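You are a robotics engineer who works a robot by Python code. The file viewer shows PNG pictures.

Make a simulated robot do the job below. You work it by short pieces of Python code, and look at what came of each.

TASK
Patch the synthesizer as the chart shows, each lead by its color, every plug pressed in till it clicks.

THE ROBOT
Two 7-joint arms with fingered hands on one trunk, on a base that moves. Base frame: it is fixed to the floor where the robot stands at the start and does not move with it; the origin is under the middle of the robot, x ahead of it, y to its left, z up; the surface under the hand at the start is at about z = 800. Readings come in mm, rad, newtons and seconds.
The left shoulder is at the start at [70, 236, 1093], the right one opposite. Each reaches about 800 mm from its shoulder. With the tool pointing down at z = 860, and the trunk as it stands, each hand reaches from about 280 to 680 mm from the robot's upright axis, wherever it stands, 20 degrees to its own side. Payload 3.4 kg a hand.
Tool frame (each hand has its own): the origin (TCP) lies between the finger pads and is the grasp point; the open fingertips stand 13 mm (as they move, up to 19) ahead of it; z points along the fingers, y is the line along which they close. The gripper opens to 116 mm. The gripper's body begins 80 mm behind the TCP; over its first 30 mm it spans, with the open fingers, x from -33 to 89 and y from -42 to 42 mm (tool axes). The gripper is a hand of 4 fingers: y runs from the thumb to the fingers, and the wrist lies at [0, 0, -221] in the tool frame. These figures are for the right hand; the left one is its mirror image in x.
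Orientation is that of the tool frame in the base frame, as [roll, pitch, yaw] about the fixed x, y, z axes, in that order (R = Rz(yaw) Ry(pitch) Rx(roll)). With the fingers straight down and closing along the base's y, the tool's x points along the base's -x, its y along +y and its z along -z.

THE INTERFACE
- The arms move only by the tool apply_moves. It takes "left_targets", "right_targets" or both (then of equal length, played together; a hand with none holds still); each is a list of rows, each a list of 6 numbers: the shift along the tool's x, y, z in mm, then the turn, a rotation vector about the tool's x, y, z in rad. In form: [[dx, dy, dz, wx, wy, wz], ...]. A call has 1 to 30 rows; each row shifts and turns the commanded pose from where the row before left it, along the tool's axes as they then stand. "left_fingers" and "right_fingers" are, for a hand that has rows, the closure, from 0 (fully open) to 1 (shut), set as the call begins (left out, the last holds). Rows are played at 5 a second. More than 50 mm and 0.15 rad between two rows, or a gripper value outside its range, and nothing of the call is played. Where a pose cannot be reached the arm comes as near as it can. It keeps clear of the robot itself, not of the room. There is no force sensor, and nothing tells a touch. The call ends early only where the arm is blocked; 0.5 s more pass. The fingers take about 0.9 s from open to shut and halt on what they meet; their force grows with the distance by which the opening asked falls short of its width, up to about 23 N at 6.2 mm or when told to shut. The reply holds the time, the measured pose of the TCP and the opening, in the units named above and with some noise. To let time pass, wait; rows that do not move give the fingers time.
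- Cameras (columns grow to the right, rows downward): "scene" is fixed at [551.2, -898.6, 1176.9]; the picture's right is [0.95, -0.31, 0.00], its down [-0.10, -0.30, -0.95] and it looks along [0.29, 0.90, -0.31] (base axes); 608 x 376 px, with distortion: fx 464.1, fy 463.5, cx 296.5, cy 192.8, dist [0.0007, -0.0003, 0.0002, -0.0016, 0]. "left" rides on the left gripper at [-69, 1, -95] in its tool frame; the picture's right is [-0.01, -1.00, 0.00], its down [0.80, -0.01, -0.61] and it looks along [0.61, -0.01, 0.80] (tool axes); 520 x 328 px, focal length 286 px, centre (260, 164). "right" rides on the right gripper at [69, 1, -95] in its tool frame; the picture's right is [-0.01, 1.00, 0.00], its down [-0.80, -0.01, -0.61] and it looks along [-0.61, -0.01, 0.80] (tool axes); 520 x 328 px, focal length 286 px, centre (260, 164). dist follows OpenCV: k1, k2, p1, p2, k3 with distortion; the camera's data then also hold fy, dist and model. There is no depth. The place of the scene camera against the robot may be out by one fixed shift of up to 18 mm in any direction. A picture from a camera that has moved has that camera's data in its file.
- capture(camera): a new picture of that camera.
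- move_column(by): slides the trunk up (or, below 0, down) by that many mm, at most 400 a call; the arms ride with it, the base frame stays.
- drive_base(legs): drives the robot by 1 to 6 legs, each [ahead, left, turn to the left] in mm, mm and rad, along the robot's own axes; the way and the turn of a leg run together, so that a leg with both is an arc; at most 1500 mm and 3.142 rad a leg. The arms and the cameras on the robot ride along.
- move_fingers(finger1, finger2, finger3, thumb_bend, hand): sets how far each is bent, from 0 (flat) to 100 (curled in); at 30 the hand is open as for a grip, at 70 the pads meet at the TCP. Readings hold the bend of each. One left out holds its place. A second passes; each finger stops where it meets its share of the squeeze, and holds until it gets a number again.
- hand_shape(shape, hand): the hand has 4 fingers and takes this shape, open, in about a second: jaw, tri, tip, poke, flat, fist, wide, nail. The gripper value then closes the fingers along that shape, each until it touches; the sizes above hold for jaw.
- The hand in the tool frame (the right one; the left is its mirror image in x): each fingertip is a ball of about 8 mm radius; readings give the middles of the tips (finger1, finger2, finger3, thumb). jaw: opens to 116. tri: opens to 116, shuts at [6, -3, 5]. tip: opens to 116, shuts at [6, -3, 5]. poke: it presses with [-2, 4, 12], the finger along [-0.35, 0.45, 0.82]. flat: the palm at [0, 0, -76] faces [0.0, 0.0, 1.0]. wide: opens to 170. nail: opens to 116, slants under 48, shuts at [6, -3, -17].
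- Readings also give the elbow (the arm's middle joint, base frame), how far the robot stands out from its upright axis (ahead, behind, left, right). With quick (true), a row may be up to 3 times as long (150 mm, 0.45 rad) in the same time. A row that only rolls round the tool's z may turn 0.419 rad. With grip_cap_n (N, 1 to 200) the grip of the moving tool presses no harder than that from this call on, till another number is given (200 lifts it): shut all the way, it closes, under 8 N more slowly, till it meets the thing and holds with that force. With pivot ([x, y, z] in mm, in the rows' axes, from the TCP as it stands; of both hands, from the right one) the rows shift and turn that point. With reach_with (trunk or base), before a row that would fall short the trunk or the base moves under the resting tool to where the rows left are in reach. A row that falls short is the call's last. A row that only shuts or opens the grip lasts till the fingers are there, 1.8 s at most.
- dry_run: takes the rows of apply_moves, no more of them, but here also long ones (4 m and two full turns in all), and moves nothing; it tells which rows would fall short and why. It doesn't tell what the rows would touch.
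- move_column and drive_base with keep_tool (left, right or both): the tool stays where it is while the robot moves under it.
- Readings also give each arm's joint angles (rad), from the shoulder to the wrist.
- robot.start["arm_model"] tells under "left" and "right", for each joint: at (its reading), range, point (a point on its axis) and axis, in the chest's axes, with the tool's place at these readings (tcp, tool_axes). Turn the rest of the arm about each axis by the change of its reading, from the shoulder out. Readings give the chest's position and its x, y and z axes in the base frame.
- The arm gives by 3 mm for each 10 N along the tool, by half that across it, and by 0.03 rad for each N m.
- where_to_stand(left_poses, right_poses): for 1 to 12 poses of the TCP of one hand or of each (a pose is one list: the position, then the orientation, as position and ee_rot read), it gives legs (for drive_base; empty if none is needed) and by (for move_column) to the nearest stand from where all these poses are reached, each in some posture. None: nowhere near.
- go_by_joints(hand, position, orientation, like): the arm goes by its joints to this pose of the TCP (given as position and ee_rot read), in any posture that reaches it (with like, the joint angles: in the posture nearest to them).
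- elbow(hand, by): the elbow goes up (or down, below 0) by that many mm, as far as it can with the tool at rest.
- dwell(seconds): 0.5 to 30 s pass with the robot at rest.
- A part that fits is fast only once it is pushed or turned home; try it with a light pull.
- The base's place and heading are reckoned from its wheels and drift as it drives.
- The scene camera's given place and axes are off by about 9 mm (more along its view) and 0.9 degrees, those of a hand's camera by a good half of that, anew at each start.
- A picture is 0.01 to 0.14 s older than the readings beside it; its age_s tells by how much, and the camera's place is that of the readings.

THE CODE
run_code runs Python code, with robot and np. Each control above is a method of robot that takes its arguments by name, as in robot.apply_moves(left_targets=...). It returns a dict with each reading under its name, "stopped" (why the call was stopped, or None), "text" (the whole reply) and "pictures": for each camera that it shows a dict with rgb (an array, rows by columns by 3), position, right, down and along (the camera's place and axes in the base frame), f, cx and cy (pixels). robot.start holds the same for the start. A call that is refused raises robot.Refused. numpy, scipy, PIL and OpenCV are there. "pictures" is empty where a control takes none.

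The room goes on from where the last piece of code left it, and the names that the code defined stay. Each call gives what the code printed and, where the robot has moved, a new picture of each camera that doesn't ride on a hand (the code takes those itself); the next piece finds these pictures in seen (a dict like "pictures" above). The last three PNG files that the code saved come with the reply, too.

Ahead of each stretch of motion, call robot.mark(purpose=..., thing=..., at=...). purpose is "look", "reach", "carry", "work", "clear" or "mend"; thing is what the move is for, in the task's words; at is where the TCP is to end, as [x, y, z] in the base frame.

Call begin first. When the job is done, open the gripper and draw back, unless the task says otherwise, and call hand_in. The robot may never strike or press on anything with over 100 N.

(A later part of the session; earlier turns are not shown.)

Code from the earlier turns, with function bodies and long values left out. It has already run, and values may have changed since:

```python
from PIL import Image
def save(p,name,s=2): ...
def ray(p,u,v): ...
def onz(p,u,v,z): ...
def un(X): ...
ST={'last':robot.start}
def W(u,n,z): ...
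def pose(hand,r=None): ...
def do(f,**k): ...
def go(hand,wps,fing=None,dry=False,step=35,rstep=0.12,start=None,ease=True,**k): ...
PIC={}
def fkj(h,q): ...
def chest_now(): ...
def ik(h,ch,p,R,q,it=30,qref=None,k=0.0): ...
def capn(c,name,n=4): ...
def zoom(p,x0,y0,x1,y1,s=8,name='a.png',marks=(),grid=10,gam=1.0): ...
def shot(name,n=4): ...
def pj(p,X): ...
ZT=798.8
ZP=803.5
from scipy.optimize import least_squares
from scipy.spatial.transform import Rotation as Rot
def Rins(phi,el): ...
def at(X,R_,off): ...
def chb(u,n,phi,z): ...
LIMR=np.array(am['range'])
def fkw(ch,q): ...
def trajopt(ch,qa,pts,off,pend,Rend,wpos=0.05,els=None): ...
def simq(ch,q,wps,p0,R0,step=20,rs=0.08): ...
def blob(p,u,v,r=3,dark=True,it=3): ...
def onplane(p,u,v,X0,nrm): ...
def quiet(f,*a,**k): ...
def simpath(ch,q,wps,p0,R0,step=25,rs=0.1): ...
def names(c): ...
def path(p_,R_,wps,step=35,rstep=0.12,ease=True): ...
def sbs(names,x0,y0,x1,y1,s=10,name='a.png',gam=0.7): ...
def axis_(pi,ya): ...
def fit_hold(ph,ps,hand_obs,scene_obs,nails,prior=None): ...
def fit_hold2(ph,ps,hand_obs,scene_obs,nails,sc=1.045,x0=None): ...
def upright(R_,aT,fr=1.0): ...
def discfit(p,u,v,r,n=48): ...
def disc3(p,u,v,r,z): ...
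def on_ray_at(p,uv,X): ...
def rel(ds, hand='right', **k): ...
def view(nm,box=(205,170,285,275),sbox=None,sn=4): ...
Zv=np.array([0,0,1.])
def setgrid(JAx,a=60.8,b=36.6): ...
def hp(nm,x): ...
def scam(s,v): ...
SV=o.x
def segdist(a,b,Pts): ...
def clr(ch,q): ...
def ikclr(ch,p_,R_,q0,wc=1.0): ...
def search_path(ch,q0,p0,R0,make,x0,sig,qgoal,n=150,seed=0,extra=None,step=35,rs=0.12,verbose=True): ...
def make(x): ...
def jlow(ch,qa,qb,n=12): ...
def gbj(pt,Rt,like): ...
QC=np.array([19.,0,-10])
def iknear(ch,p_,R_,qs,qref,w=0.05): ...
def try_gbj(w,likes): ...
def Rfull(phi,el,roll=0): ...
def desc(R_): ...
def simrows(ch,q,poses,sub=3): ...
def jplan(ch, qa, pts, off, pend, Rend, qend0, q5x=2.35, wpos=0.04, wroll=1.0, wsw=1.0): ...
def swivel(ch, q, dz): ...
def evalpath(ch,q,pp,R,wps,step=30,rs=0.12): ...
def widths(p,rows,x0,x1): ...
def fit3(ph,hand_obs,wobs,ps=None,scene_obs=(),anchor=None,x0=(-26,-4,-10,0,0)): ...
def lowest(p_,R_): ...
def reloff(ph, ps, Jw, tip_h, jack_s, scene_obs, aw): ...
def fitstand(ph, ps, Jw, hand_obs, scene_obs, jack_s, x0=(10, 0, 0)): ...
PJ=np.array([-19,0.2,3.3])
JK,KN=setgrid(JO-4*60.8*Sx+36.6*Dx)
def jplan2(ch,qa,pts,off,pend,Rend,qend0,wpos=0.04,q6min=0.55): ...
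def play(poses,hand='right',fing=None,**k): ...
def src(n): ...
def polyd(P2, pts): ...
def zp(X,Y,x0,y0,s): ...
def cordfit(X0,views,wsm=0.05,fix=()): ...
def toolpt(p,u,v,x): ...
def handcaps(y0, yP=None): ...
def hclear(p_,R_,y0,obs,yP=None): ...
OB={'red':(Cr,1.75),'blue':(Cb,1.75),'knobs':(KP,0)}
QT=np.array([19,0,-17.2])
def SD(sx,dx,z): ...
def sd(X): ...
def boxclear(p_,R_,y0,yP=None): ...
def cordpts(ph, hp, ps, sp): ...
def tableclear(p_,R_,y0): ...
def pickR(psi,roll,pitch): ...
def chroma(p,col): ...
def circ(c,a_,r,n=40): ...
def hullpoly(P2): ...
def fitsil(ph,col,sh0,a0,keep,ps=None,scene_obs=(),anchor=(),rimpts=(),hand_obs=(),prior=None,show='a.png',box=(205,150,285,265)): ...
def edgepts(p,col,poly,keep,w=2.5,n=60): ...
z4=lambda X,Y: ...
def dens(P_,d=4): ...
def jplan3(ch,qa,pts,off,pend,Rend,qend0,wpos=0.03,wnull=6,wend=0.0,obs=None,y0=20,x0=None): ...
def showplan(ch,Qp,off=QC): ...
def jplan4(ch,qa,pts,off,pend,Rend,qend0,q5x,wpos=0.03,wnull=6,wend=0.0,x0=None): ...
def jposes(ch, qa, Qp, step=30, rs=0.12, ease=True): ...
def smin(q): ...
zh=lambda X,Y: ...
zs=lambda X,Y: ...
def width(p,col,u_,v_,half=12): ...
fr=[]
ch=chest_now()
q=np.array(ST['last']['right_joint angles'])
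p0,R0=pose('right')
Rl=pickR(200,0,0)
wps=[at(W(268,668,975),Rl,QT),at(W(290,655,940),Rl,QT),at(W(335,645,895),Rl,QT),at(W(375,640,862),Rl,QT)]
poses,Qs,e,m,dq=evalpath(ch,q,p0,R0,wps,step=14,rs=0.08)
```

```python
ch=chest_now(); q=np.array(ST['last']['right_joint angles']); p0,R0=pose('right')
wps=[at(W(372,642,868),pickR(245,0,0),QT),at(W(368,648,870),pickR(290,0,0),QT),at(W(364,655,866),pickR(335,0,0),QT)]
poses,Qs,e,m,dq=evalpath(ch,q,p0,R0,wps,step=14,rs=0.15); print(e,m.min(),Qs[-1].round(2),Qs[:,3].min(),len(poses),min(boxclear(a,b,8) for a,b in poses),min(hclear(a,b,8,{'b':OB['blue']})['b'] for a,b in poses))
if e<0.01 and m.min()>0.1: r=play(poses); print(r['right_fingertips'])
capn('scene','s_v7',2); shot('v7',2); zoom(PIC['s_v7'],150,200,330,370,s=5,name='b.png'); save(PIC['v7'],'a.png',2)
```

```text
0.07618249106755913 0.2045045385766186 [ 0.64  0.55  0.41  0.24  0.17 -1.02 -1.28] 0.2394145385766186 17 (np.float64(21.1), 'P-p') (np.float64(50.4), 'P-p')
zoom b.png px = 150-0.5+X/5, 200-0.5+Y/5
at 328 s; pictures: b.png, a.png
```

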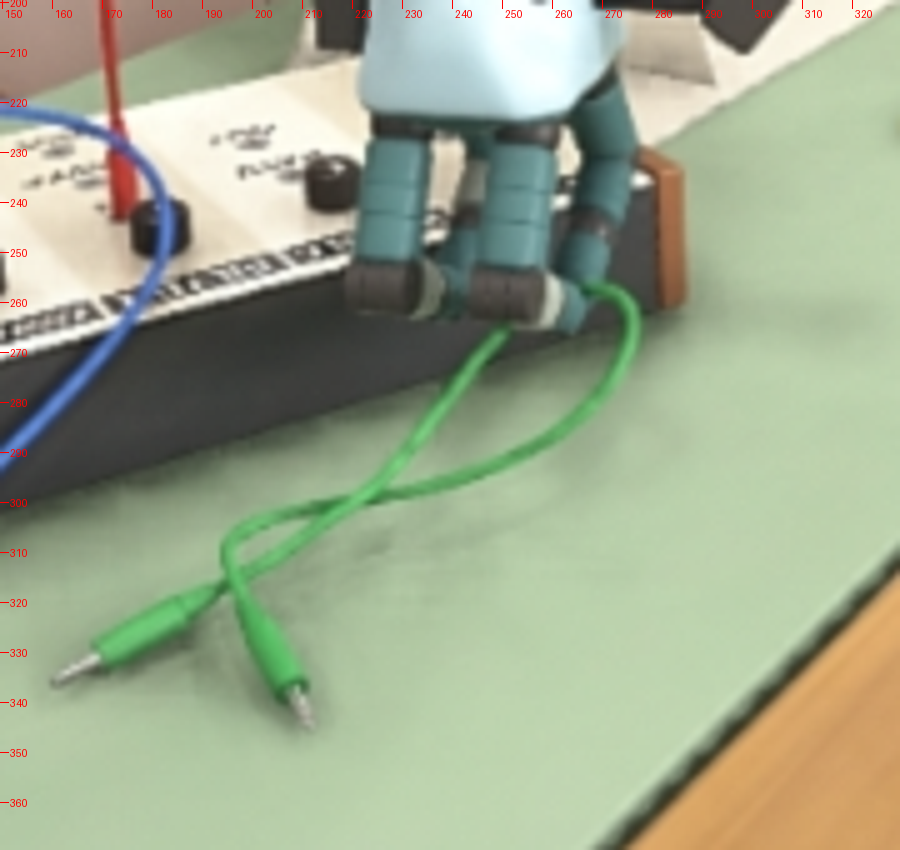

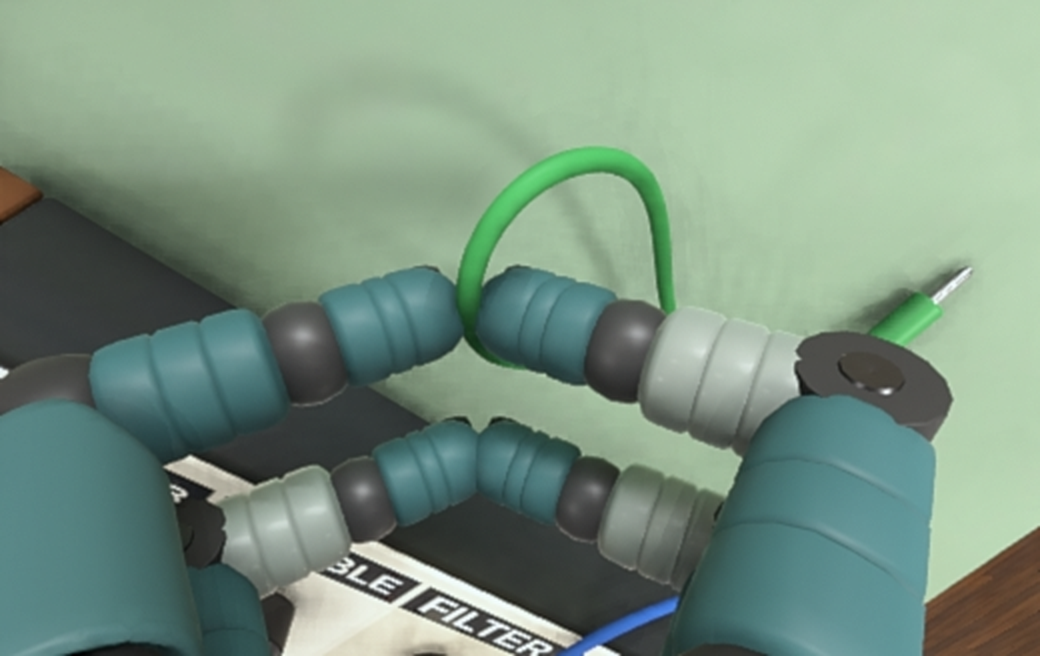

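```python
r=do(robot.move_column,by=-110,keep_tool='right'); print(r['stopped'],un(np.array(r['right_position'])),r['right_joint angles'],r['chest position'],r['right_fingertips'])
ch=chest_now(); q=np.array(r['right_joint angles']); p0,R0=pose('right')
wps=[at(W(372,644,862),pickR(245,0,0),QT),at(W(370,652,860),pickR(290,0,0),QT),at(W(368,662,848),pickR(335,0,0),QT)]
poses,Qs,e,m,dq=evalpath(ch,q,p0,R0,wps,step=14,rs=0.14); print(e,m.min(),Qs[-1].round(2),Qs[:,3].min(),len(poses),min(boxclear(a,b,8) for a,b in poses))
if e<0.01 and m.min()>0.1: r=play(poses); print(r['right_fingertips'])
capn('scene','s_v7',2); shot('v7',2); zoom(PIC['s_v7'],150,200,330,370,s=5,name='b.png'); save(PIC['v7'],'a.png',2)
```

```text
None [367.95 623.13 846.3 ] [0.642, 1.29, -1.206, 1.234, 1.517, -0.984, 1.742] [459.8, 376.9, 1310.9] [[18.7, 7.9, -17.0], [-19.2, 5.1, -16.5], [-19.2, -5.1, -16.9], [19.2, -8.2, -16.7]]
0.00019600166018318124 0.6466638673692691 [ 0.78  1.   -1.18  0.68  1.55 -1.07 -0.93] 0.6815738673692691 18 (np.float64(21.1), 'P-p')
t 334.1 None [359.3 678.6 828.2] [360.  679.2 830.8] [0.742, 0.991, -1.096, 0.682, 1.494, -1.091, -0.93]
[[18.7, 7.9, -17.0], [-19.2, 5.1, -16.5], [-19.2, -5.1, -16.9], [19.2, -8.2, -16.7]]
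zoom b.png px = 150-0.5+X/5, 200-0.5+Y/5
at 334 s; pictures: scene, b.png, a.png
```

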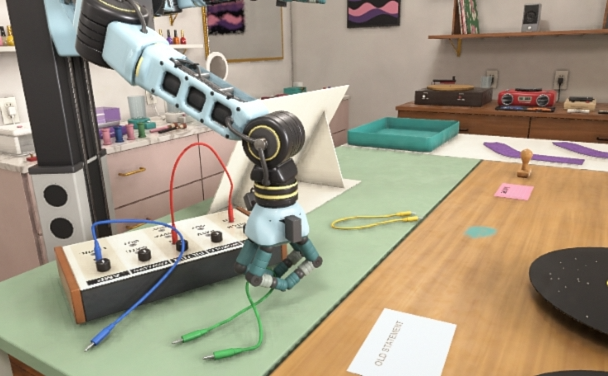

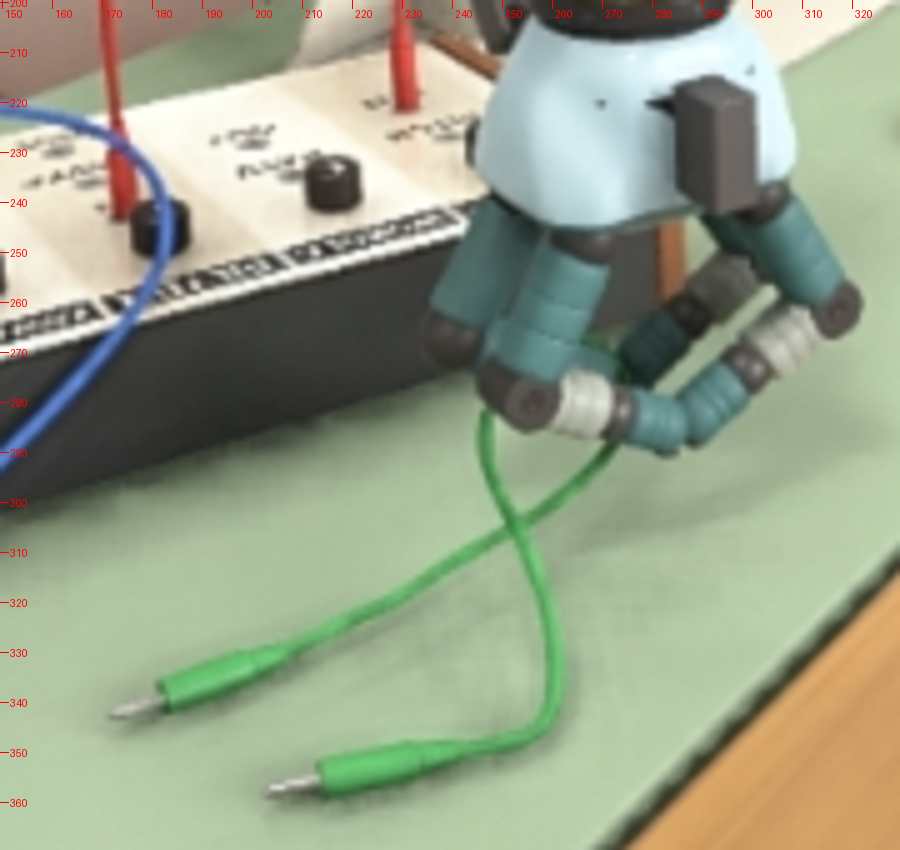

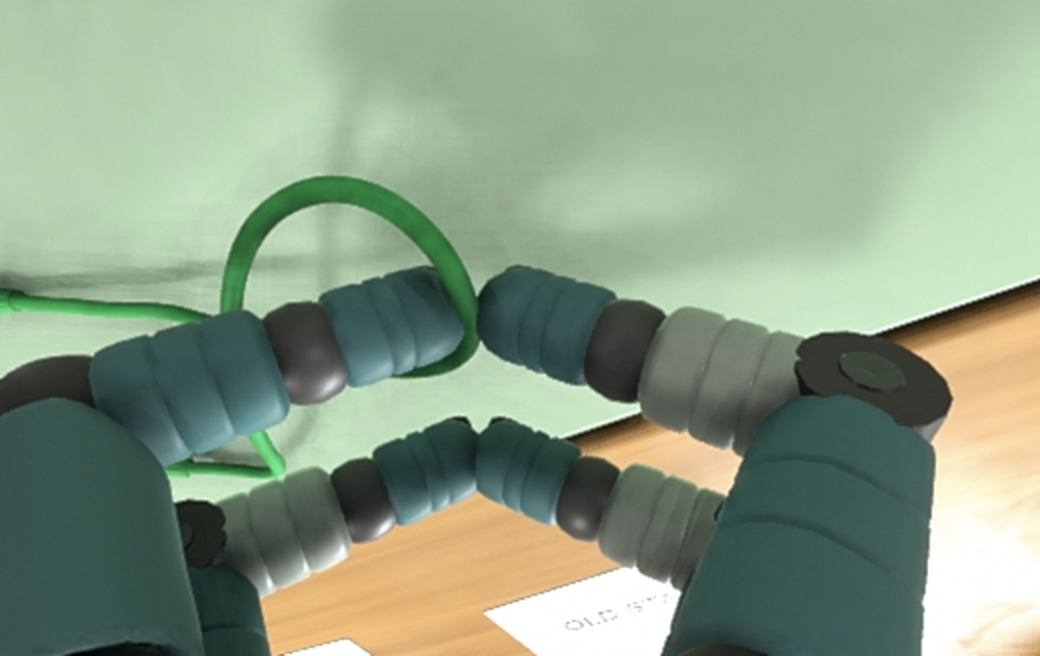

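```python
s=scam(PIC['s_v7'],SV); zs=lambda X,Y:np.array(zp(X,Y,150,200,5))+np.array([0.5,2.6])
for k,v in {'G1 tip':(268,793),'G1 front':(322,780),'G1 rel':(460,750),'G1 kink':(540,735),'G2 tip':(112,714),'G2 rel':(290,650)}.items(): print(k,un(onz(s,*zs(*v),ZP)).round(1))
p0,R0=pose('right')
robot.mark(purpose='clear',thing='green lead',at=[float(x) for x in p0+45*Zv])
r=do(robot.apply_moves,right_targets=[[0]*6],right_fingers=0.62)
r=go('right',[(p0+R0[:,1]*(-6)+45*Zv,R0)],step=22)
capn('scene','s_v8',3); shot('v8',3); zoom(PIC['s_v8'],150,200,330,370,s=5,name='b.png'); save(PIC['v8'],'a.png',2)
```

```text
G1 tip [207.8 670.6 803.5]
G1 front [218.2 678.5 803.5]
G1 rel [244.6 700.1 803.5]
G1 kink [259.6 713.5 803.5]
G2 tip [210.  614.6 803.5]
G2 rel [254.  634.6 803.5]
t 336.4 stopped None base [459.0, 373.7, -0.29] chest [459.9, 378.1, 1310.0]
right p [ 703.  -302.4  873.3] un [356.03 677.42 873.3 ] gap 43.1 q [0.785, 1.164, -1.164, 0.925, 1.532, -1.14, -0.826] elb un [ 295.47  404.36 1222.4 ]
 err [2.52 0.27 0.07] [-0.13  0.03  0.  ]
zoom b.png px = 150-0.5+X/5, 200-0.5+Y/5
at 336 s; pictures: scene, b.png, a.png
```

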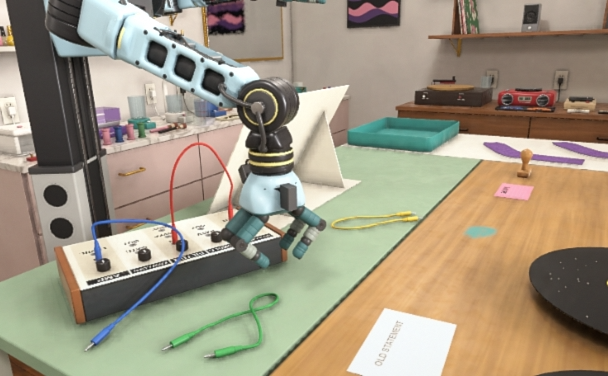

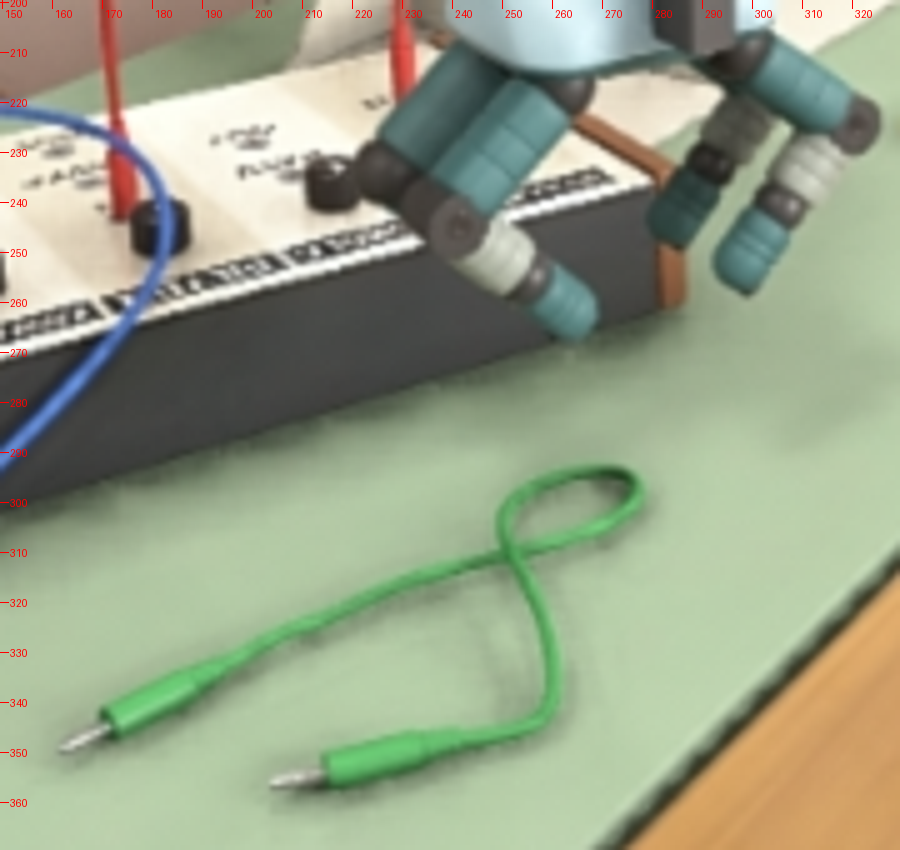

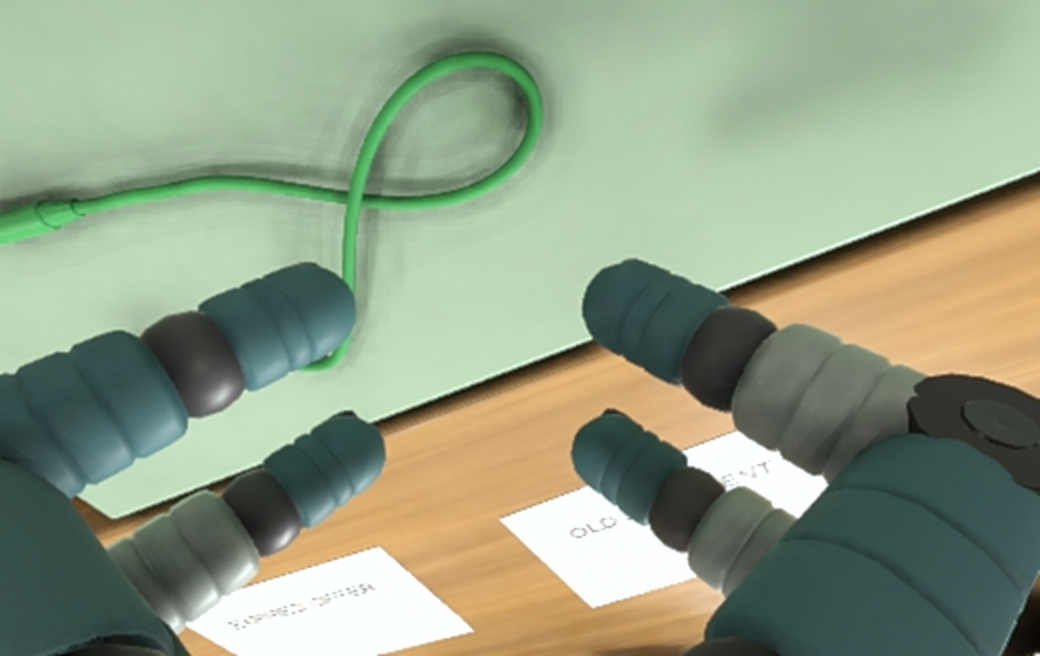

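```python
s=scam(PIC['s_v8'],SV)
G={k:onz(s,*zs(*v),ZP) for k,v in {'tip':(272,784),'front':(327,770),'sh':(422,748),'rel':(462,742),'kink':(540,722)}.items()}
for k in G: print(k,un(G[k]).round(1))
print('kink by hand',un(onz(PIC['v8'],330/2,365/2,803)).round(1))
d=G['front']-G['rel']; psi=np.degrees(np.arctan2(*un(d)[:2]))%360; print(psi)
Qg=G['rel']-14*d/np.linalg.norm(d); Qg[2]=ZT+11.3; Rg=pickR(psi,0,0); wg=at(Qg,Rg,QT)
ch=chest_now(); q=np.array(ST['last']['right_joint angles']); p0,R0=pose('right')
for dz in (100,125,150,175):
    c2=(ch[0]-dz*Zv,ch[1]); qq,e,m=iknear(c2,*wg,q,q); P_=fkw(c2,qq)[2]
    print(dz,qq.round(2),round(e,2),'arm to red',min(segdist(P_[1],P_[3],OB['red'][0]),segdist(P_[3],P_[5],OB['red'][0])).round(0))
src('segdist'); print(un(np.array(ST['last']['left_position'])),un(np.array(ST['last']['left_elbow'])))
```

```text
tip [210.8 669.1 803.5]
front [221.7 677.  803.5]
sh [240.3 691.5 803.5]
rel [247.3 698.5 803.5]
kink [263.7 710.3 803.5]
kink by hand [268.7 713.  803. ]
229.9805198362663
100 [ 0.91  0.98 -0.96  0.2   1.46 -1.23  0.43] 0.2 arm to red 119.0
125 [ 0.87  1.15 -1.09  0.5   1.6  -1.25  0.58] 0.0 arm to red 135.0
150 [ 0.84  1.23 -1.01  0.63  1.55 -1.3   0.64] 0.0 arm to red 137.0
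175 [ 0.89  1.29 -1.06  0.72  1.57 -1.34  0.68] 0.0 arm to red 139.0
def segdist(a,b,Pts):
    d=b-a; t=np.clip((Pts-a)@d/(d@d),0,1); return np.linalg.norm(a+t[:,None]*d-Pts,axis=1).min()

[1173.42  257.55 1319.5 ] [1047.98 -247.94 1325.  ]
at 336 s; pictures: none, as the robot has not moved
```

```python
robot.mark(purpose='reach',thing='green lead, first plug',at=[float(x) for x in wg[0]])
r=do(robot.move_column,by=-130,keep_tool='right'); print(r['stopped'],un(np.array(r['right_position'])),r['right_joint angles'],r['chest position'])
ch=chest_now(); q=np.array(r['right_joint angles']); p0,R0=pose('right')
poses,Qs,e,m,dq=evalpath(ch,q,p0,R0,[(wg[0]+40*Zv,Rg),(wg[0]+24*Zv,Rg)],step=25,rs=0.15); print(e,m.min(),Qs[-1].round(2),len(poses))
if e<0.01 and m.min()>0.1: r=play(poses,fing=0.84)
capn('scene','s_w0',2); shot('w0',4); zoom(PIC['w0'],160,30,320,230,s=5,name='a.png'); zoom(PIC['s_w0'],150,250,300,376,s=6,name='b.png')
```

```text
None [355.1  678.09 874.3 ] [0.984, 1.395, -1.138, 1.227, 1.527, -1.403, -0.719] [460.3, 377.3, 1179.0]
0.0001866210239704205 0.6013719333689234 [ 0.91  1.26 -1.15  0.67  1.63 -1.29  0.66] 14
t 342.3 None [243.7 696.  815.6] [243.5 695.3 816.9] [0.855, 1.269, -1.08, 0.686, 1.606, -1.29, 0.66]
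zoom a.png px = 160-0.5+X/5, 30-0.5+Y/5
zoom b.png px = 150-0.5+X/6, 250-0.5+Y/6
at 342 s; pictures: scene, a.png, b.png
```

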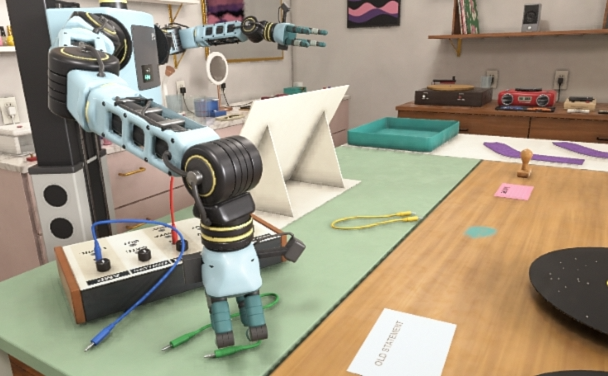

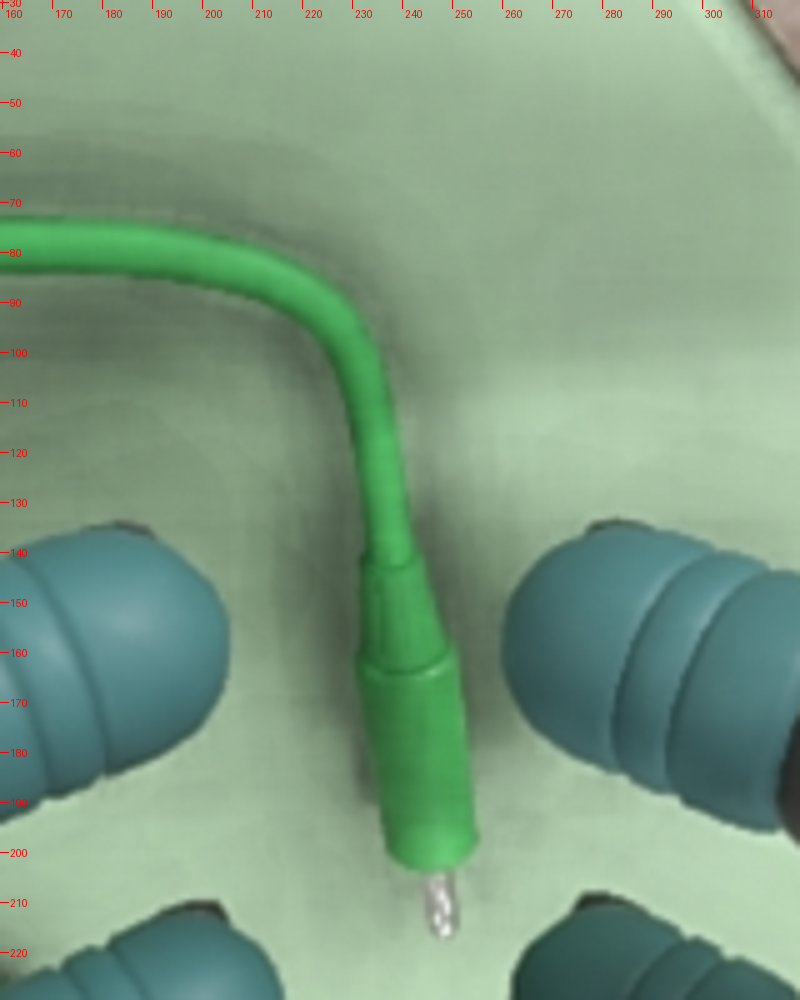

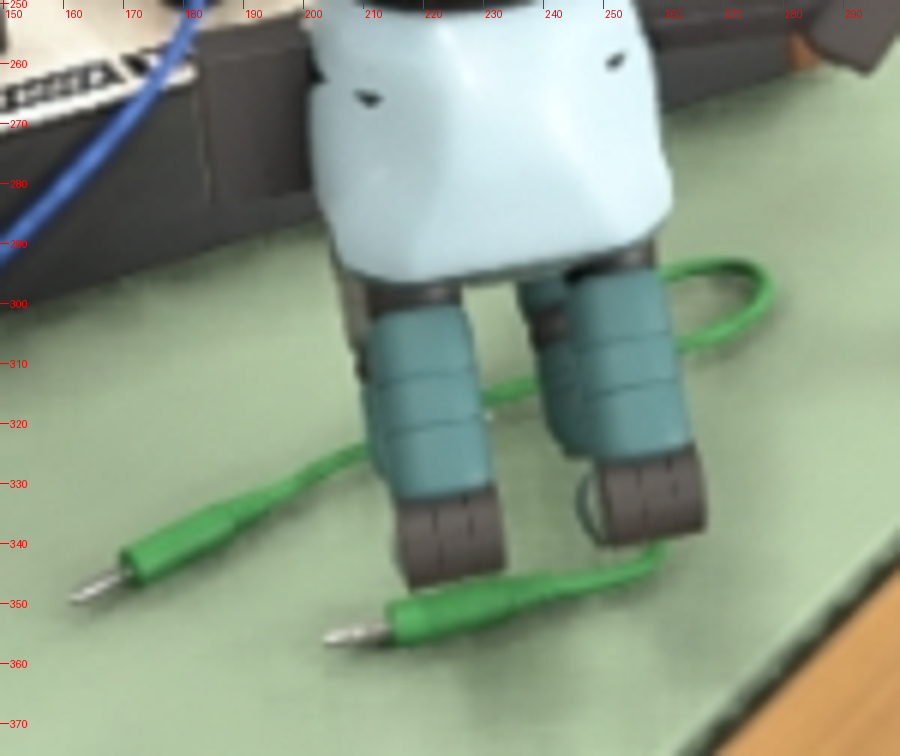

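```python
h=PIC['w0']; zh=lambda X,Y:np.array(zp(X,Y,160,30,5)); t_,R_=h['t'],h['R']
sho=onz(h,*zh(408,655),ZP); fro=onz(h,*zh(432,845),ZP); a0=R_.T@(fro-sho); a0/=np.linalg.norm(a0); print(un(sho),un(fro),np.linalg.norm(fro-sho))
shT,aT=fitsil(h,'green',R_.T@(sho-t_),a0,lambda x:x[1]>164,rimpts=[zh(368,667),zh(388,674),zh(410,675),zh(432,670),zh(450,660)],hand_obs=[(36.3,zh(443,925),0.6)],box=(205,120,275,225))
for L_ in (-10.3,0,24,38): print(L_,un(t_+R_@(shT+L_*aT)).round(1))
for v_ in (105,115,125,135):
    c,w_=width(h,'green',232+(v_-105)*0.17,v_,11); d_=ray(h,c,v_)[1]; X=np.array(h['position'])+d_/(d_@h['along'])*3.8*h['f']/w_; print(v_,round(c,1),round(w_,2),un(X).round(1),un(onz(h,c,v_,802)).round(1),(R_.T@(onz(h,c,v_,802)-t_)).round(1))
```

```text
[239.91 692.55 803.5 ] [220.09 677.75 803.5 ] 24.72889983625607
edge rms 0.19 n 44 other [ 0.9  0.6  0.1 -0.2 -0.7  0.2  0.7  0.   0. ]
sh [-5.6  0.1 15. ] pitch -4.3 yaw 4.0 off [0. 0.] tip [-43.4   2.8  12.2] world axis (Sx,Dx) [-56.1 -11.1]
zoom a.png px = 205-0.5+X/9, 120-0.5+Y/9
-10.3 [247.4 697.5 799.9]
0 [239.1 691.4 800.7]
24 [219.7 677.4 802.4]
38 [208.4 669.2 803.4]
105 232.0 9.5 [263.5 709.4 805. ] [262.6 708.2 802. ] [23.2 -2.1 13.8]
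115 234.7 8.9 [258.  705.3 800.5] [258.6 705.9 802. ] [18.6 -1.2 13.8]
125 236.0 9.1 [256.  704.6 805.5] [254.7 703.  802. ] [13.8 -1.  13.7]
135 237.3 8.7 [251.2 700.6 803.3] [250.6 700.  802. ] [ 8.7 -0.7 13.7]
at 342 s; pictures: a.png
```

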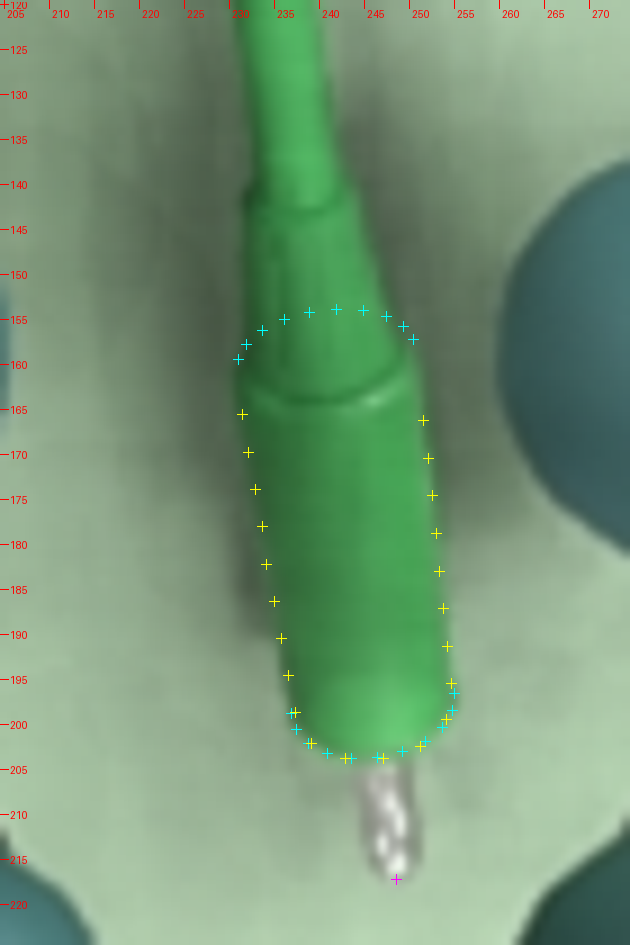

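```python
shw=onz(h,*pj(h,t_+R_@shT),802.5); frw=onz(h,*pj(h,t_+R_@(shT+24*aT)),804); relw=onz(h,*zh(388,557),801.8)
Cq=np.array([relw]+[onz(h,c,v_,801.5) for c,v_ in ((237.3,135),(236,125),(234.7,115),(232,105))]); Lq=np.r_[0,np.cumsum(np.linalg.norm(np.diff(Cq,axis=0),axis=1))]
Qg=np.array([np.interp(14,Lq,Cq[:,k]) for k in range(3)]); Pg=shw+(frw-shw)*13.7/24; d=Pg-Qg; psi=np.degrees(np.arctan2(*un(d)[:2]))%360; print(Lq.round(1),un(Qg),un(Pg),psi)
Qg[2]=ZT+11.3; Rg=pickR(psi,0,-1.5); wg=at(Qg,Rg,QT)
r=go('right',[(wg[0]+8*Zv,Rg),(wg[0]-3*Zv,Rg)],step=7)
shot('w1',3); h1_=PIC['w1']; print('target z',wg[0][2],'cmd',wg[0][2]-3,'measured',h1_['t'][2]); zoom(h1_,160,70,320,270,s=5,name='a.png',marks=[tuple(pj(h1_,x)) for x in (shw,frw,relw)])
```

```text
[ 0.   2.9  8.  12.9 17.6] [259.36 706.25 801.5 ] [229.11 684.47 803.36] 234.25552769654564
t 343.9 stopped None base [459.0, 373.7, -0.29] chest [460.0, 377.6, 1179.0]
right p [ 624.8 -387.   791.5] un [242.01 693.95 791.5 ] gap 18.5 q [0.845, 1.196, -1.087, 0.595, 1.576, -1.26, 0.565] elb un [ 294.5   407.31 1108.6 ]
 err [-1.8  -0.26  1.1 ] [-0.2  -0.08  0.07]
target z 793.4032560282699 cmd 790.4032560282699 measured 791.97019419359
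zoom a.png px = 160-0.5+X/5, 70-0.5+Y/5
at 344 s; pictures: scene, a.png
```

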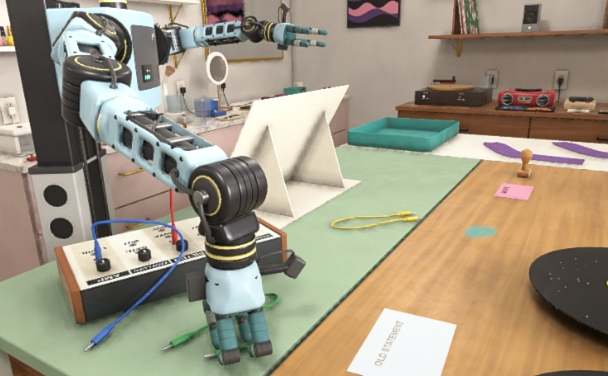

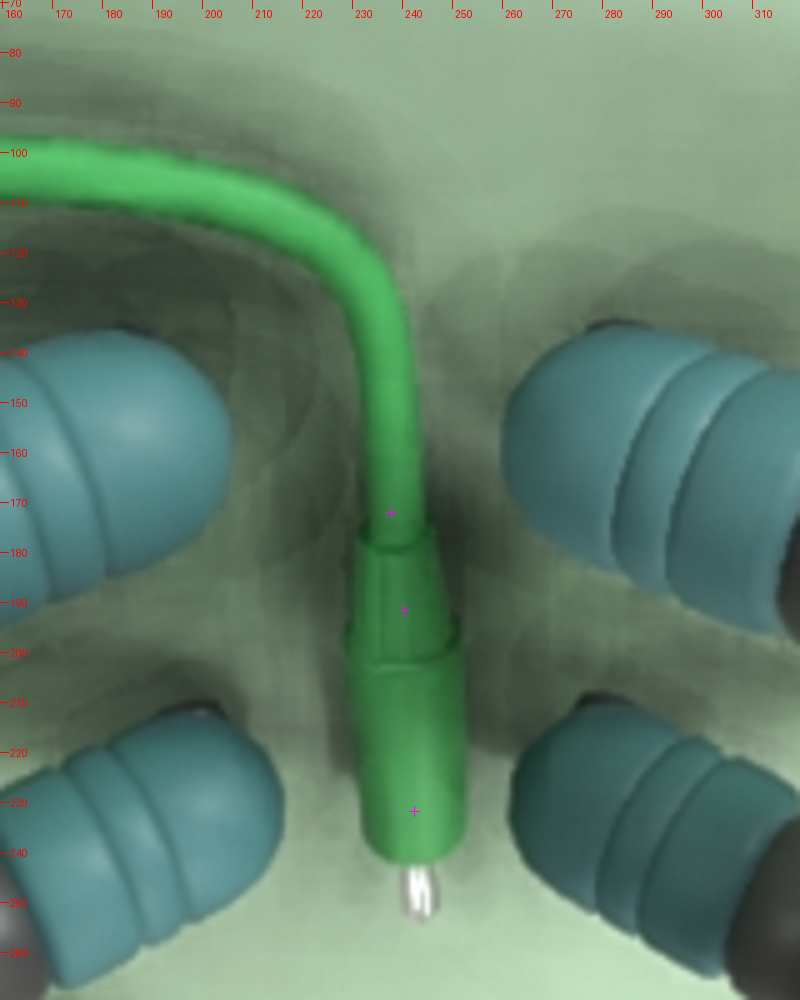

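```python
h=PIC['w1']; zh=lambda X,Y:np.array(zp(X,Y,160,70,5))
shT,aT=fitsil(h,'green',np.array([-7,0.5,-10.]),axis_(-0.05,0),lambda x:x[1]>204,rimpts=[zh(360,655),zh(382,663),zh(405,666),zh(430,661),zh(450,650)],hand_obs=[(36.3,zh(420,906),0.6)],box=(205,150,275,260))
for v_ in (135,145,155,165):
    c,w_=width(h,'green',238,v_,12); d_=ray(h,c,v_)[1]; X=np.array(h['position'])+d_/(d_@h['along'])*3.8*h['f']/w_; print(v_,round(c,1),round(w_,2),(h['R'].T@(X-h['t'])).round(1))
print(ST['last']['right_fingertips'])
```

```text
edge rms 0.15 n 39 other [ 0.   0.6  0.2  0.  -0.3  0.3  1.2  0.   0. ]
sh [-6.1  0.9 -8.9] pitch -2.6 yaw 0.1 off [0. 0.] tip [-44.1   1.  -10.6] world axis (Sx,Dx) [-56.1 -10.8]
zoom a.png px = 205-0.5+X/9, 150-0.5+Y/9
135 235.6 11.4 [ 25.3   1.  -12.8]
145 237.2 11.0 [ 20.7   1.3 -12. ]
155 238.0 10.9 [ 17.4   1.5 -13.3]
165 238.7 10.8 [ 14.1   1.6 -14.7]
[[18.9, 16.7, -18.5], [-19.2, 16.7, -16.1], [-18.6, -17.0, -18.2], [19.4, -17.0, -17.9]]
at 344 s; pictures: a.png
```

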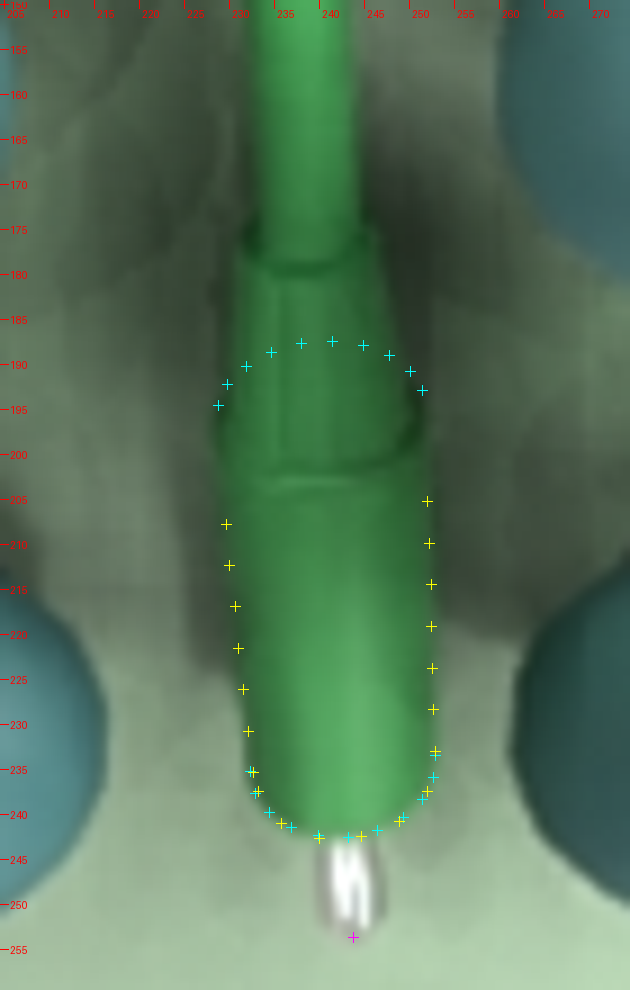

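```python
r=do(robot.apply_moves,right_targets=[[0]*6],right_fingers=1.0,grip_cap_n=20); print(r['right_fingertips'],un(np.array(r['right_position'])))
shot('w2',1)
robot.mark(purpose='carry',thing='green lead, plug to ENVELOPE OUT',at=[float(x) for x in JK['envout']+75*Zv])
r=rel([6*Zv,8*Zv,8*Zv,8*Zv])
shot('w3',2); capn('scene','s_w3',2); sbs(['w2','w3'],190,80,290,270,s=5,name='a.png',gam=0.8); zoom(PIC['s_w3'],150,250,300,376,s=6,name='b.png')
```

```text
[[18.2, 7.8, -16.4], [-19.1, 11.1, -16.9], [-18.6, -10.6, -17.1], [18.7, -6.5, -15.5]] [241.33 693.53 793.5 ]
t 347.1 None un [243.4 695.3 820.9] tips [[19.8, 6.8, -17.1], [-18.8, 7.9, -17.9], [-18.3, -7.6, -17.7], [19.3, -6.3, -17.5]]
zoom b.png px = 150-0.5+X/6, 250-0.5+Y/6
at 347 s; pictures: scene, a.png, b.png
```

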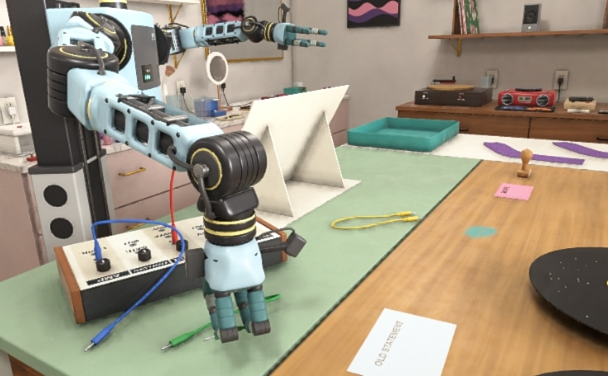

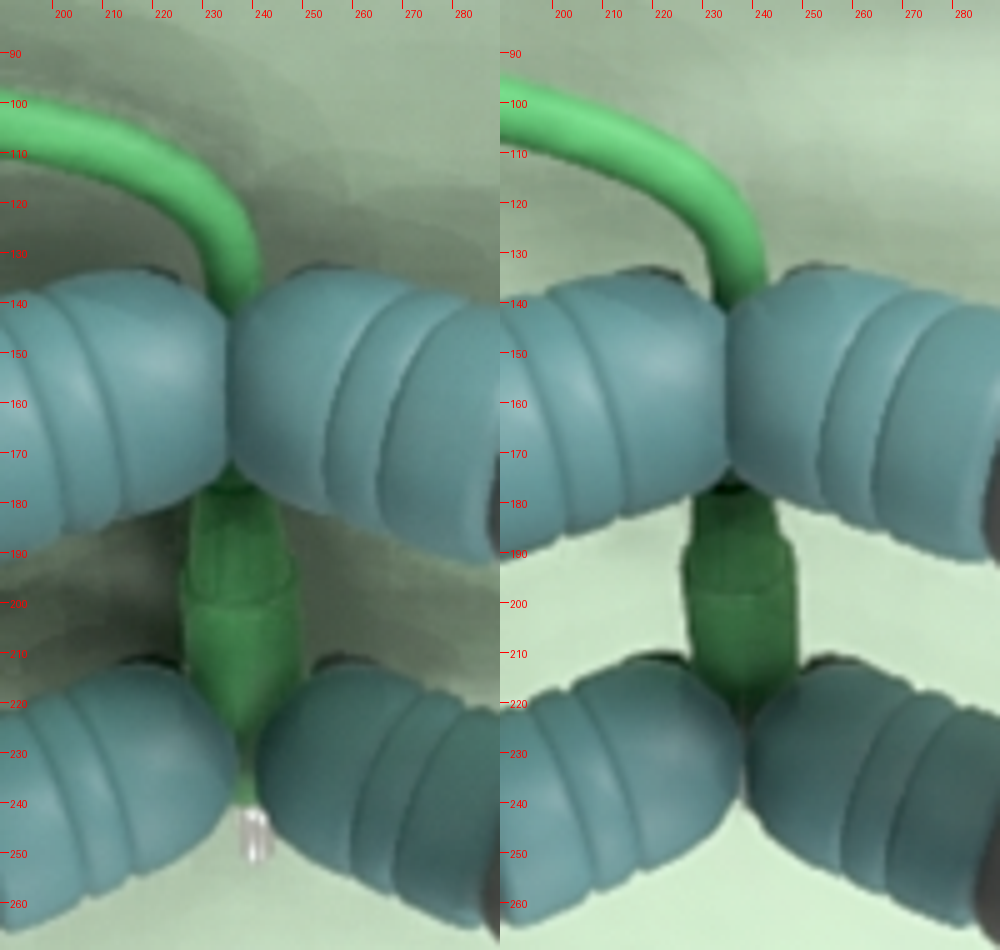

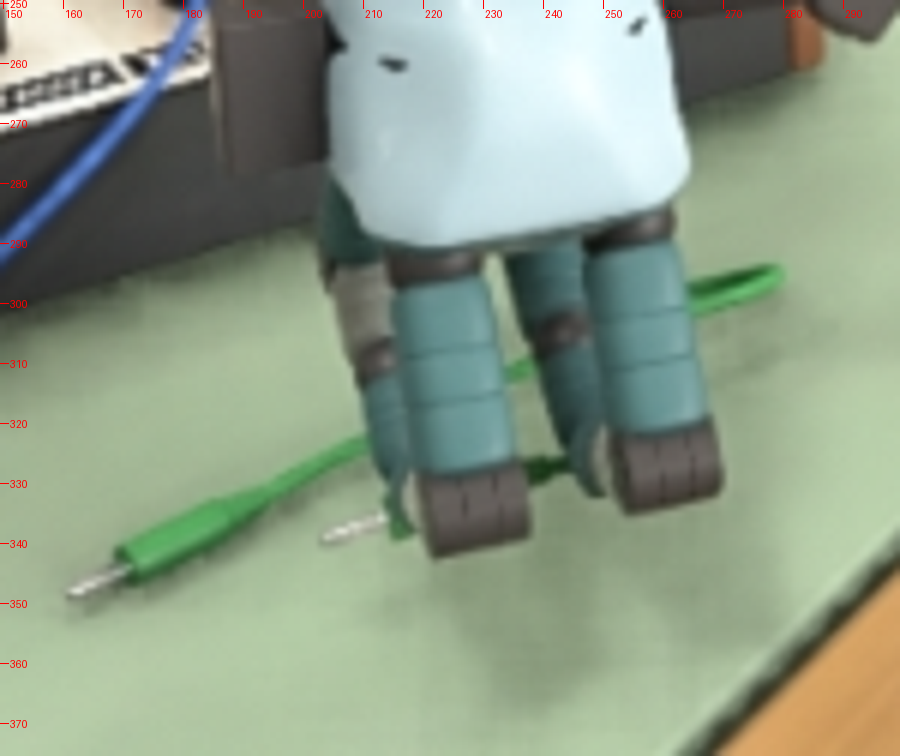

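```python
ch=chest_now(); q=np.array(ST['last']['right_joint angles']); p0,R0=pose('right')
wps=[at(W(234,668,840),pickR(212,0,0),QT),at(W(232,625,846),pickR(190,0,0),QT),at(W(252,598,856),pickR(172,0,0),QT)]
poses,Qs,e,m,dq=evalpath(ch,q,p0,R0,wps,step=20,rs=0.13); print(e,m.min(),Qs[-1].round(2),len(poses),min(boxclear(a,b,8) for a,b in poses),min(hclear(a,b,8,{'b':OB['blue']})['b'] for a,b in poses))
TIP=np.array([-45,0,-5.]); print('tip to blue',min(np.linalg.norm(OB['blue'][0]-(a+b@TIP),axis=1).min() for a,b in poses))
DZ=155; c2=(ch[0]+DZ*Zv,ch[1]); q2=Qs[-1]
J=JK['envout']; Rend=Rins(-14,16); wend=at(J+118*Zv,Rend,QC)
qe,e2,m2=iknear(c2,*wend,np.array([-0.1,1.2,-1.4,2.0,2.4,1.6,1.1]),np.array([-0.3,1.1,-1.1,2.0,2.3,1.5,1.0])); print(qe.round(2),e2,m2)
pts_=[W(*a) for a in [(258,572,1012),(268,543,1016),(280,512,1018),(292,480,1018),(303,450,1014),(313,422,1000)]]
Qp=jplan4(c2,q2,pts_,QC,*wend,qe,2.6,wend=0.3); showplan(c2,Qp)
poses2=jposes(c2,q2,Qp,step=28,rs=0.11); Qs2,e3=simrows(c2,q2,poses2,sub=2)
print(len(poses2),e3,np.abs(np.diff(Qs2,axis=0)).max(),Qs2[-1].round(2),'smin %.3f'%min(smin(x) for x in Qs2),'lim',np.minimum(Qs2-LIMR[:,0],LIMR[:,1]-Qs2).min(0).round(2),[min(hclear(a,b,7,{k:OB[k]})[k] for a,b in poses2) for k in ('red','blue')])
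print('tip to blue',min(np.linalg.norm(OB['blue'][0]-(a+b@TIP),axis=1).min() for a,b in poses2))
lo=at(J+11*Zv,Rins(-14,20),PJ); _,Q3,e4,m4,_=evalpath(c2,Qs2[-1],*wend,[lo],step=15); print(e4,m4.min(),Q3[-1].round(2))
```

```text
0.00011562057060816489 0.7091334742905897 [ 0.57  1.83 -1.2   1.56  1.84 -0.97  2.01] 10 (np.float64(32.4), 'P-p') (np.float64(29.0), 'P-p')
tip to blue 14.63120668349525
[-0.52  1.32 -1.09  2.13  2.28  1.86  1.02] 6.086326301181287e-05 0.15066143091469275
[ 0.66  2.01 -1.44  1.73  2.24 -0.64  2.06] [ 259.  572. 1012.] z [ 0.24  0.17 -0.96] x [-0.51  0.86  0.02]
[ 0.72  2.16 -1.64  1.98  2.43 -0.22  2.17] [ 269.  544. 1015.] z [ 0.28  0.41 -0.87] x [-0.8   0.61  0.03]
[ 0.61  2.2  -1.73  2.24  2.47  0.32  2.16] [ 280.  515. 1017.] z [ 0.16  0.62 -0.77] x [-0.88  0.44  0.17]
[ 0.53  2.1  -1.84  2.39  2.46  0.83  1.94] [ 292.  482. 1017.] z [ 0.03  0.75 -0.66] x [-0.82  0.4   0.41]
[ 0.48  1.9  -1.95  2.42  2.42  1.28  1.68] [ 303.  452. 1013.] z [-0.08  0.83 -0.55] x [-0.65  0.38  0.66]
[ 0.43  1.63 -2.03  2.34  2.41  1.67  1.42] [312. 425. 999.] z [-0.16  0.89 -0.44] x [-0.4   0.35  0.85]
[ 0.37  1.32 -2.05  2.13  2.46  2.    1.18] [319. 404. 974.] z [-0.23  0.93 -0.28] x [-0.07  0.27  0.96]
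24 1.6071820506581273e-05 0.24071425593925277 [ 0.32  1.32 -2.    2.13  2.45  1.99  1.17] smin 0.151 lim [1.47 0.37 0.57 0.09 0.41 0.02 0.73] [(np.float64(39.7), 'P-p'), (np.float64(61.8), 'P+p')]
tip to blue 73.58935952238872
0.0001966968925344884 0.029447051136171076 [ 0.29  1.17 -1.98  1.9   2.55  1.88  1.25]
at 347 s; pictures: none, as the robot has not moved
```

```python
def jplan5(ch,qa,pts,off,pend,Rend,qend0,q5x,wpos=0.03,wnull=6,wend=0.0,wroll=1.0,x0=None):
    n=len(pts)+1
    x0=np.array([qa+(qend0-qa)*(i+1)/n for i in range(n)]) if x0 is None else x0
    def f(x):
        Qs=np.vstack([qa,x.reshape(n,7)]); D=np.diff(Qs,axis=0)
        e=[(D*np.array([1.5,1.5,1.5,1,1,1,1])).ravel(), 1.5*np.diff(Qs,2,axis=0).ravel()]
        for i in range(n):
            qm=(Qs[i]+Qs[i+1])/2; Jm=fkj('right',qm)[3]; nv=np.linalg.svd(Jm)[2][-1]; e.append(wnull*nv*(nv@D[i]))
            e.append([(Qs[i+1][4]-q5x)*3*np.exp(-(Qs[i+1][5]/0.5)**2)])
        for i in range(n-1):
            a,b,_=fkw(ch,Qs[i+1]); e.append((a+b@off-pts[i])*wpos*np.array([1,1,2])); e.append([wroll*b[2,1]])
        a,b,_=fkw(ch,Qs[-1]); e.append((a-pend)); e.append(Rot.from_matrix(b@Rend.T).as_rotvec()*200); e.append(wend*(Qs[-1]-qend0))
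        m=np.minimum(Qs-LIMR[:,0],LIMR[:,1]-Qs); e.append((0.5*np.exp(-3*m)).ravel())
        return np.concatenate(e)
    o=least_squares(f,x0.ravel(),max_nfev=25); return o.x.reshape(n,7)
wps=[at(W(236,668,840),pickR(215,0,0),QT),at(W(232,628,846),pickR(197,0,0),QT),at(W(250,600,856),pickR(182,0,0),QT)]
poses,Qs,e,m,dq=evalpath(ch,q,p0,R0,wps,step=20,rs=0.13); print(e,m.min(),Qs[-1].round(2),len(poses),'tip to blue',min(np.linalg.norm(OB['blue'][0]-(a+b@TIP),axis=1).min() for a,b in poses))
c1=(ch[0]+105*Zv,ch[1]); q1,_=ik('right',c1,*wps[-1],Qs[-1]); c2=(ch[0]+240*Zv,ch[1]); print(q1.round(2))
qe,e2,m2=iknear(c2,*wend,np.array([-0.1,1.2,-1.4,2.0,2.4,1.6,1.1]),np.array([-0.3,1.1,-1.1,2.0,2.3,1.5,1.0])); print(qe.round(2),e2,m2)
pts_=[W(*a) for a in [(256,574,1000),(266,545,1006),(279,513,1010),(292,480,1010),(303,450,1006),(313,422,994)]]
Qp=jplan5(c2,q1,pts_,QC,*wend,qe,2.55,wend=0.5,wroll=1.5); showplan(c2,Qp)
poses2=jposes(c2,q1,Qp,step=28,rs=0.11); Qs2,e3=simrows(c2,q1,poses2,sub=2)
print(len(poses2),e3,np.abs(np.diff(Qs2,axis=0)).max(),Qs2[-1].round(2),'smin %.3f'%min(smin(x) for x in Qs2),'lim',np.minimum(Qs2-LIMR[:,0],LIMR[:,1]-Qs2).min(0).round(2),[min(hclear(a,b,7,{k:OB[k]})[k] for a,b in poses2) for k in ('red','blue')])
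print('tip to blue',min(np.linalg.norm(OB['blue'][0]-(a+b@TIP),axis=1).min() for a,b in poses2))
```

```text
0.00017243136046785567 0.7106688145327589 [ 0.57  1.83 -1.2   1.54  1.85 -0.98  1.81] 9 tip to blue 19.895150644430295
[ 0.51  1.57 -1.31  1.31  1.83 -0.8   1.77]
[-0.39  1.06 -1.16  1.75  2.24  1.72  1.08] 0.0005175527035185485 0.28396690076951403
[ 0.47  1.74 -1.43  1.49  2.21 -0.54  1.55] [256. 574. 999.] z [ 0.17  0.1  -0.98] x [-0.02  0.99  0.1 ]
[ 0.49  1.85 -1.6   1.74  2.4  -0.14  1.42] [ 266.  547. 1005.] z [ 0.2   0.3  -0.93] x [-0.11  0.95  0.28]
[ 0.36  1.87 -1.65  1.97  2.42  0.38  1.31] [ 278.  515. 1009.] z [ 0.12  0.52 -0.85] x [-0.09  0.86  0.51]
[ 0.3   1.77 -1.75  2.09  2.4   0.86  1.21] [ 292.  481. 1010.] z [ 0.05  0.68 -0.73] x [-0.04  0.73  0.68]
[ 0.24  1.59 -1.82  2.08  2.38  1.27  1.18] [ 303.  451. 1006.] z [-0.02  0.8  -0.6 ] x [-0.03  0.6   0.8 ]
[ 0.18  1.35 -1.84  1.97  2.4   1.61  1.2 ] [313. 424. 993.] z [-0.1   0.89 -0.45] x [-0.06  0.45  0.89]
[ 0.11  1.08 -1.79  1.75  2.49  1.88  1.24] [319. 404. 974.] z [-0.23  0.93 -0.28] x [-0.07  0.27  0.96]
15 3.5787814107552335e-05 0.2413119359080296 [ 0.08  1.08 -1.74  1.75  2.47  1.87  1.22] smin 0.074 lim [1.23 0.69 0.78 0.42 0.39 0.14 1.29] [(np.float64(43.0), 'P-p'), (np.float64(55.6), 'P+d')]
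tip to blue 47.392767210483896
at 347 s; pictures: none, as the robot has not moved
```

```python
r=play(poses); print(r['right_fingertips'])
c=robot.capture(camera='scene')['pictures']['scene']; zoom(c,120,230,320,376,s=5,name='a.png')
r=do(robot.move_column,by=105,keep_tool='right'); print(r['t'],r['stopped'],r['right_fingertips'])
r=do(robot.move_column,by=135); print(r['t'],r['stopped'],r['right_fingertips'],r['right_joint angles'],r['chest position'])
c=robot.capture(camera='scene')['pictures']['scene']; zoom(c,100,150,320,376,s=4,name='b.png')
shot('w4',1); save(PIC['w4'],'c.png',2)
```

```text
t 349.6 None [249.5 579.5 837.9] [249.3 581.  838.8] [0.634, 1.833, -1.264, 1.553, 1.84, -0.974, 1.817]
[[19.8, 6.8, -17.1], [-19.3, 7.4, -18.0], [-19.1, -7.5, -17.6], [18.9, -4.3, -17.1]]
zoom a.png px = 120-0.5+X/5, 230-0.5+Y/5
351.8 None [[19.8, 6.8, -17.1], [-19.3, 7.4, -18.0], [-19.1, -7.5, -17.6], [18.9, -4.3, -17.1]]
354.1 None [[19.8, 6.8, -17.1], [-19.5, 7.3, -18.8], [-19.1, -7.5, -17.6], [18.9, -4.3, -17.1]] [0.511, 1.581, -1.325, 1.321, 1.841, -0.791, 1.77] [460.6, 378.5, 1420.7]
zoom b.png px = 100-0.5+X/4, 150-0.5+Y/4
at 356 s; pictures: scene, a.png, b.png, c.png
```

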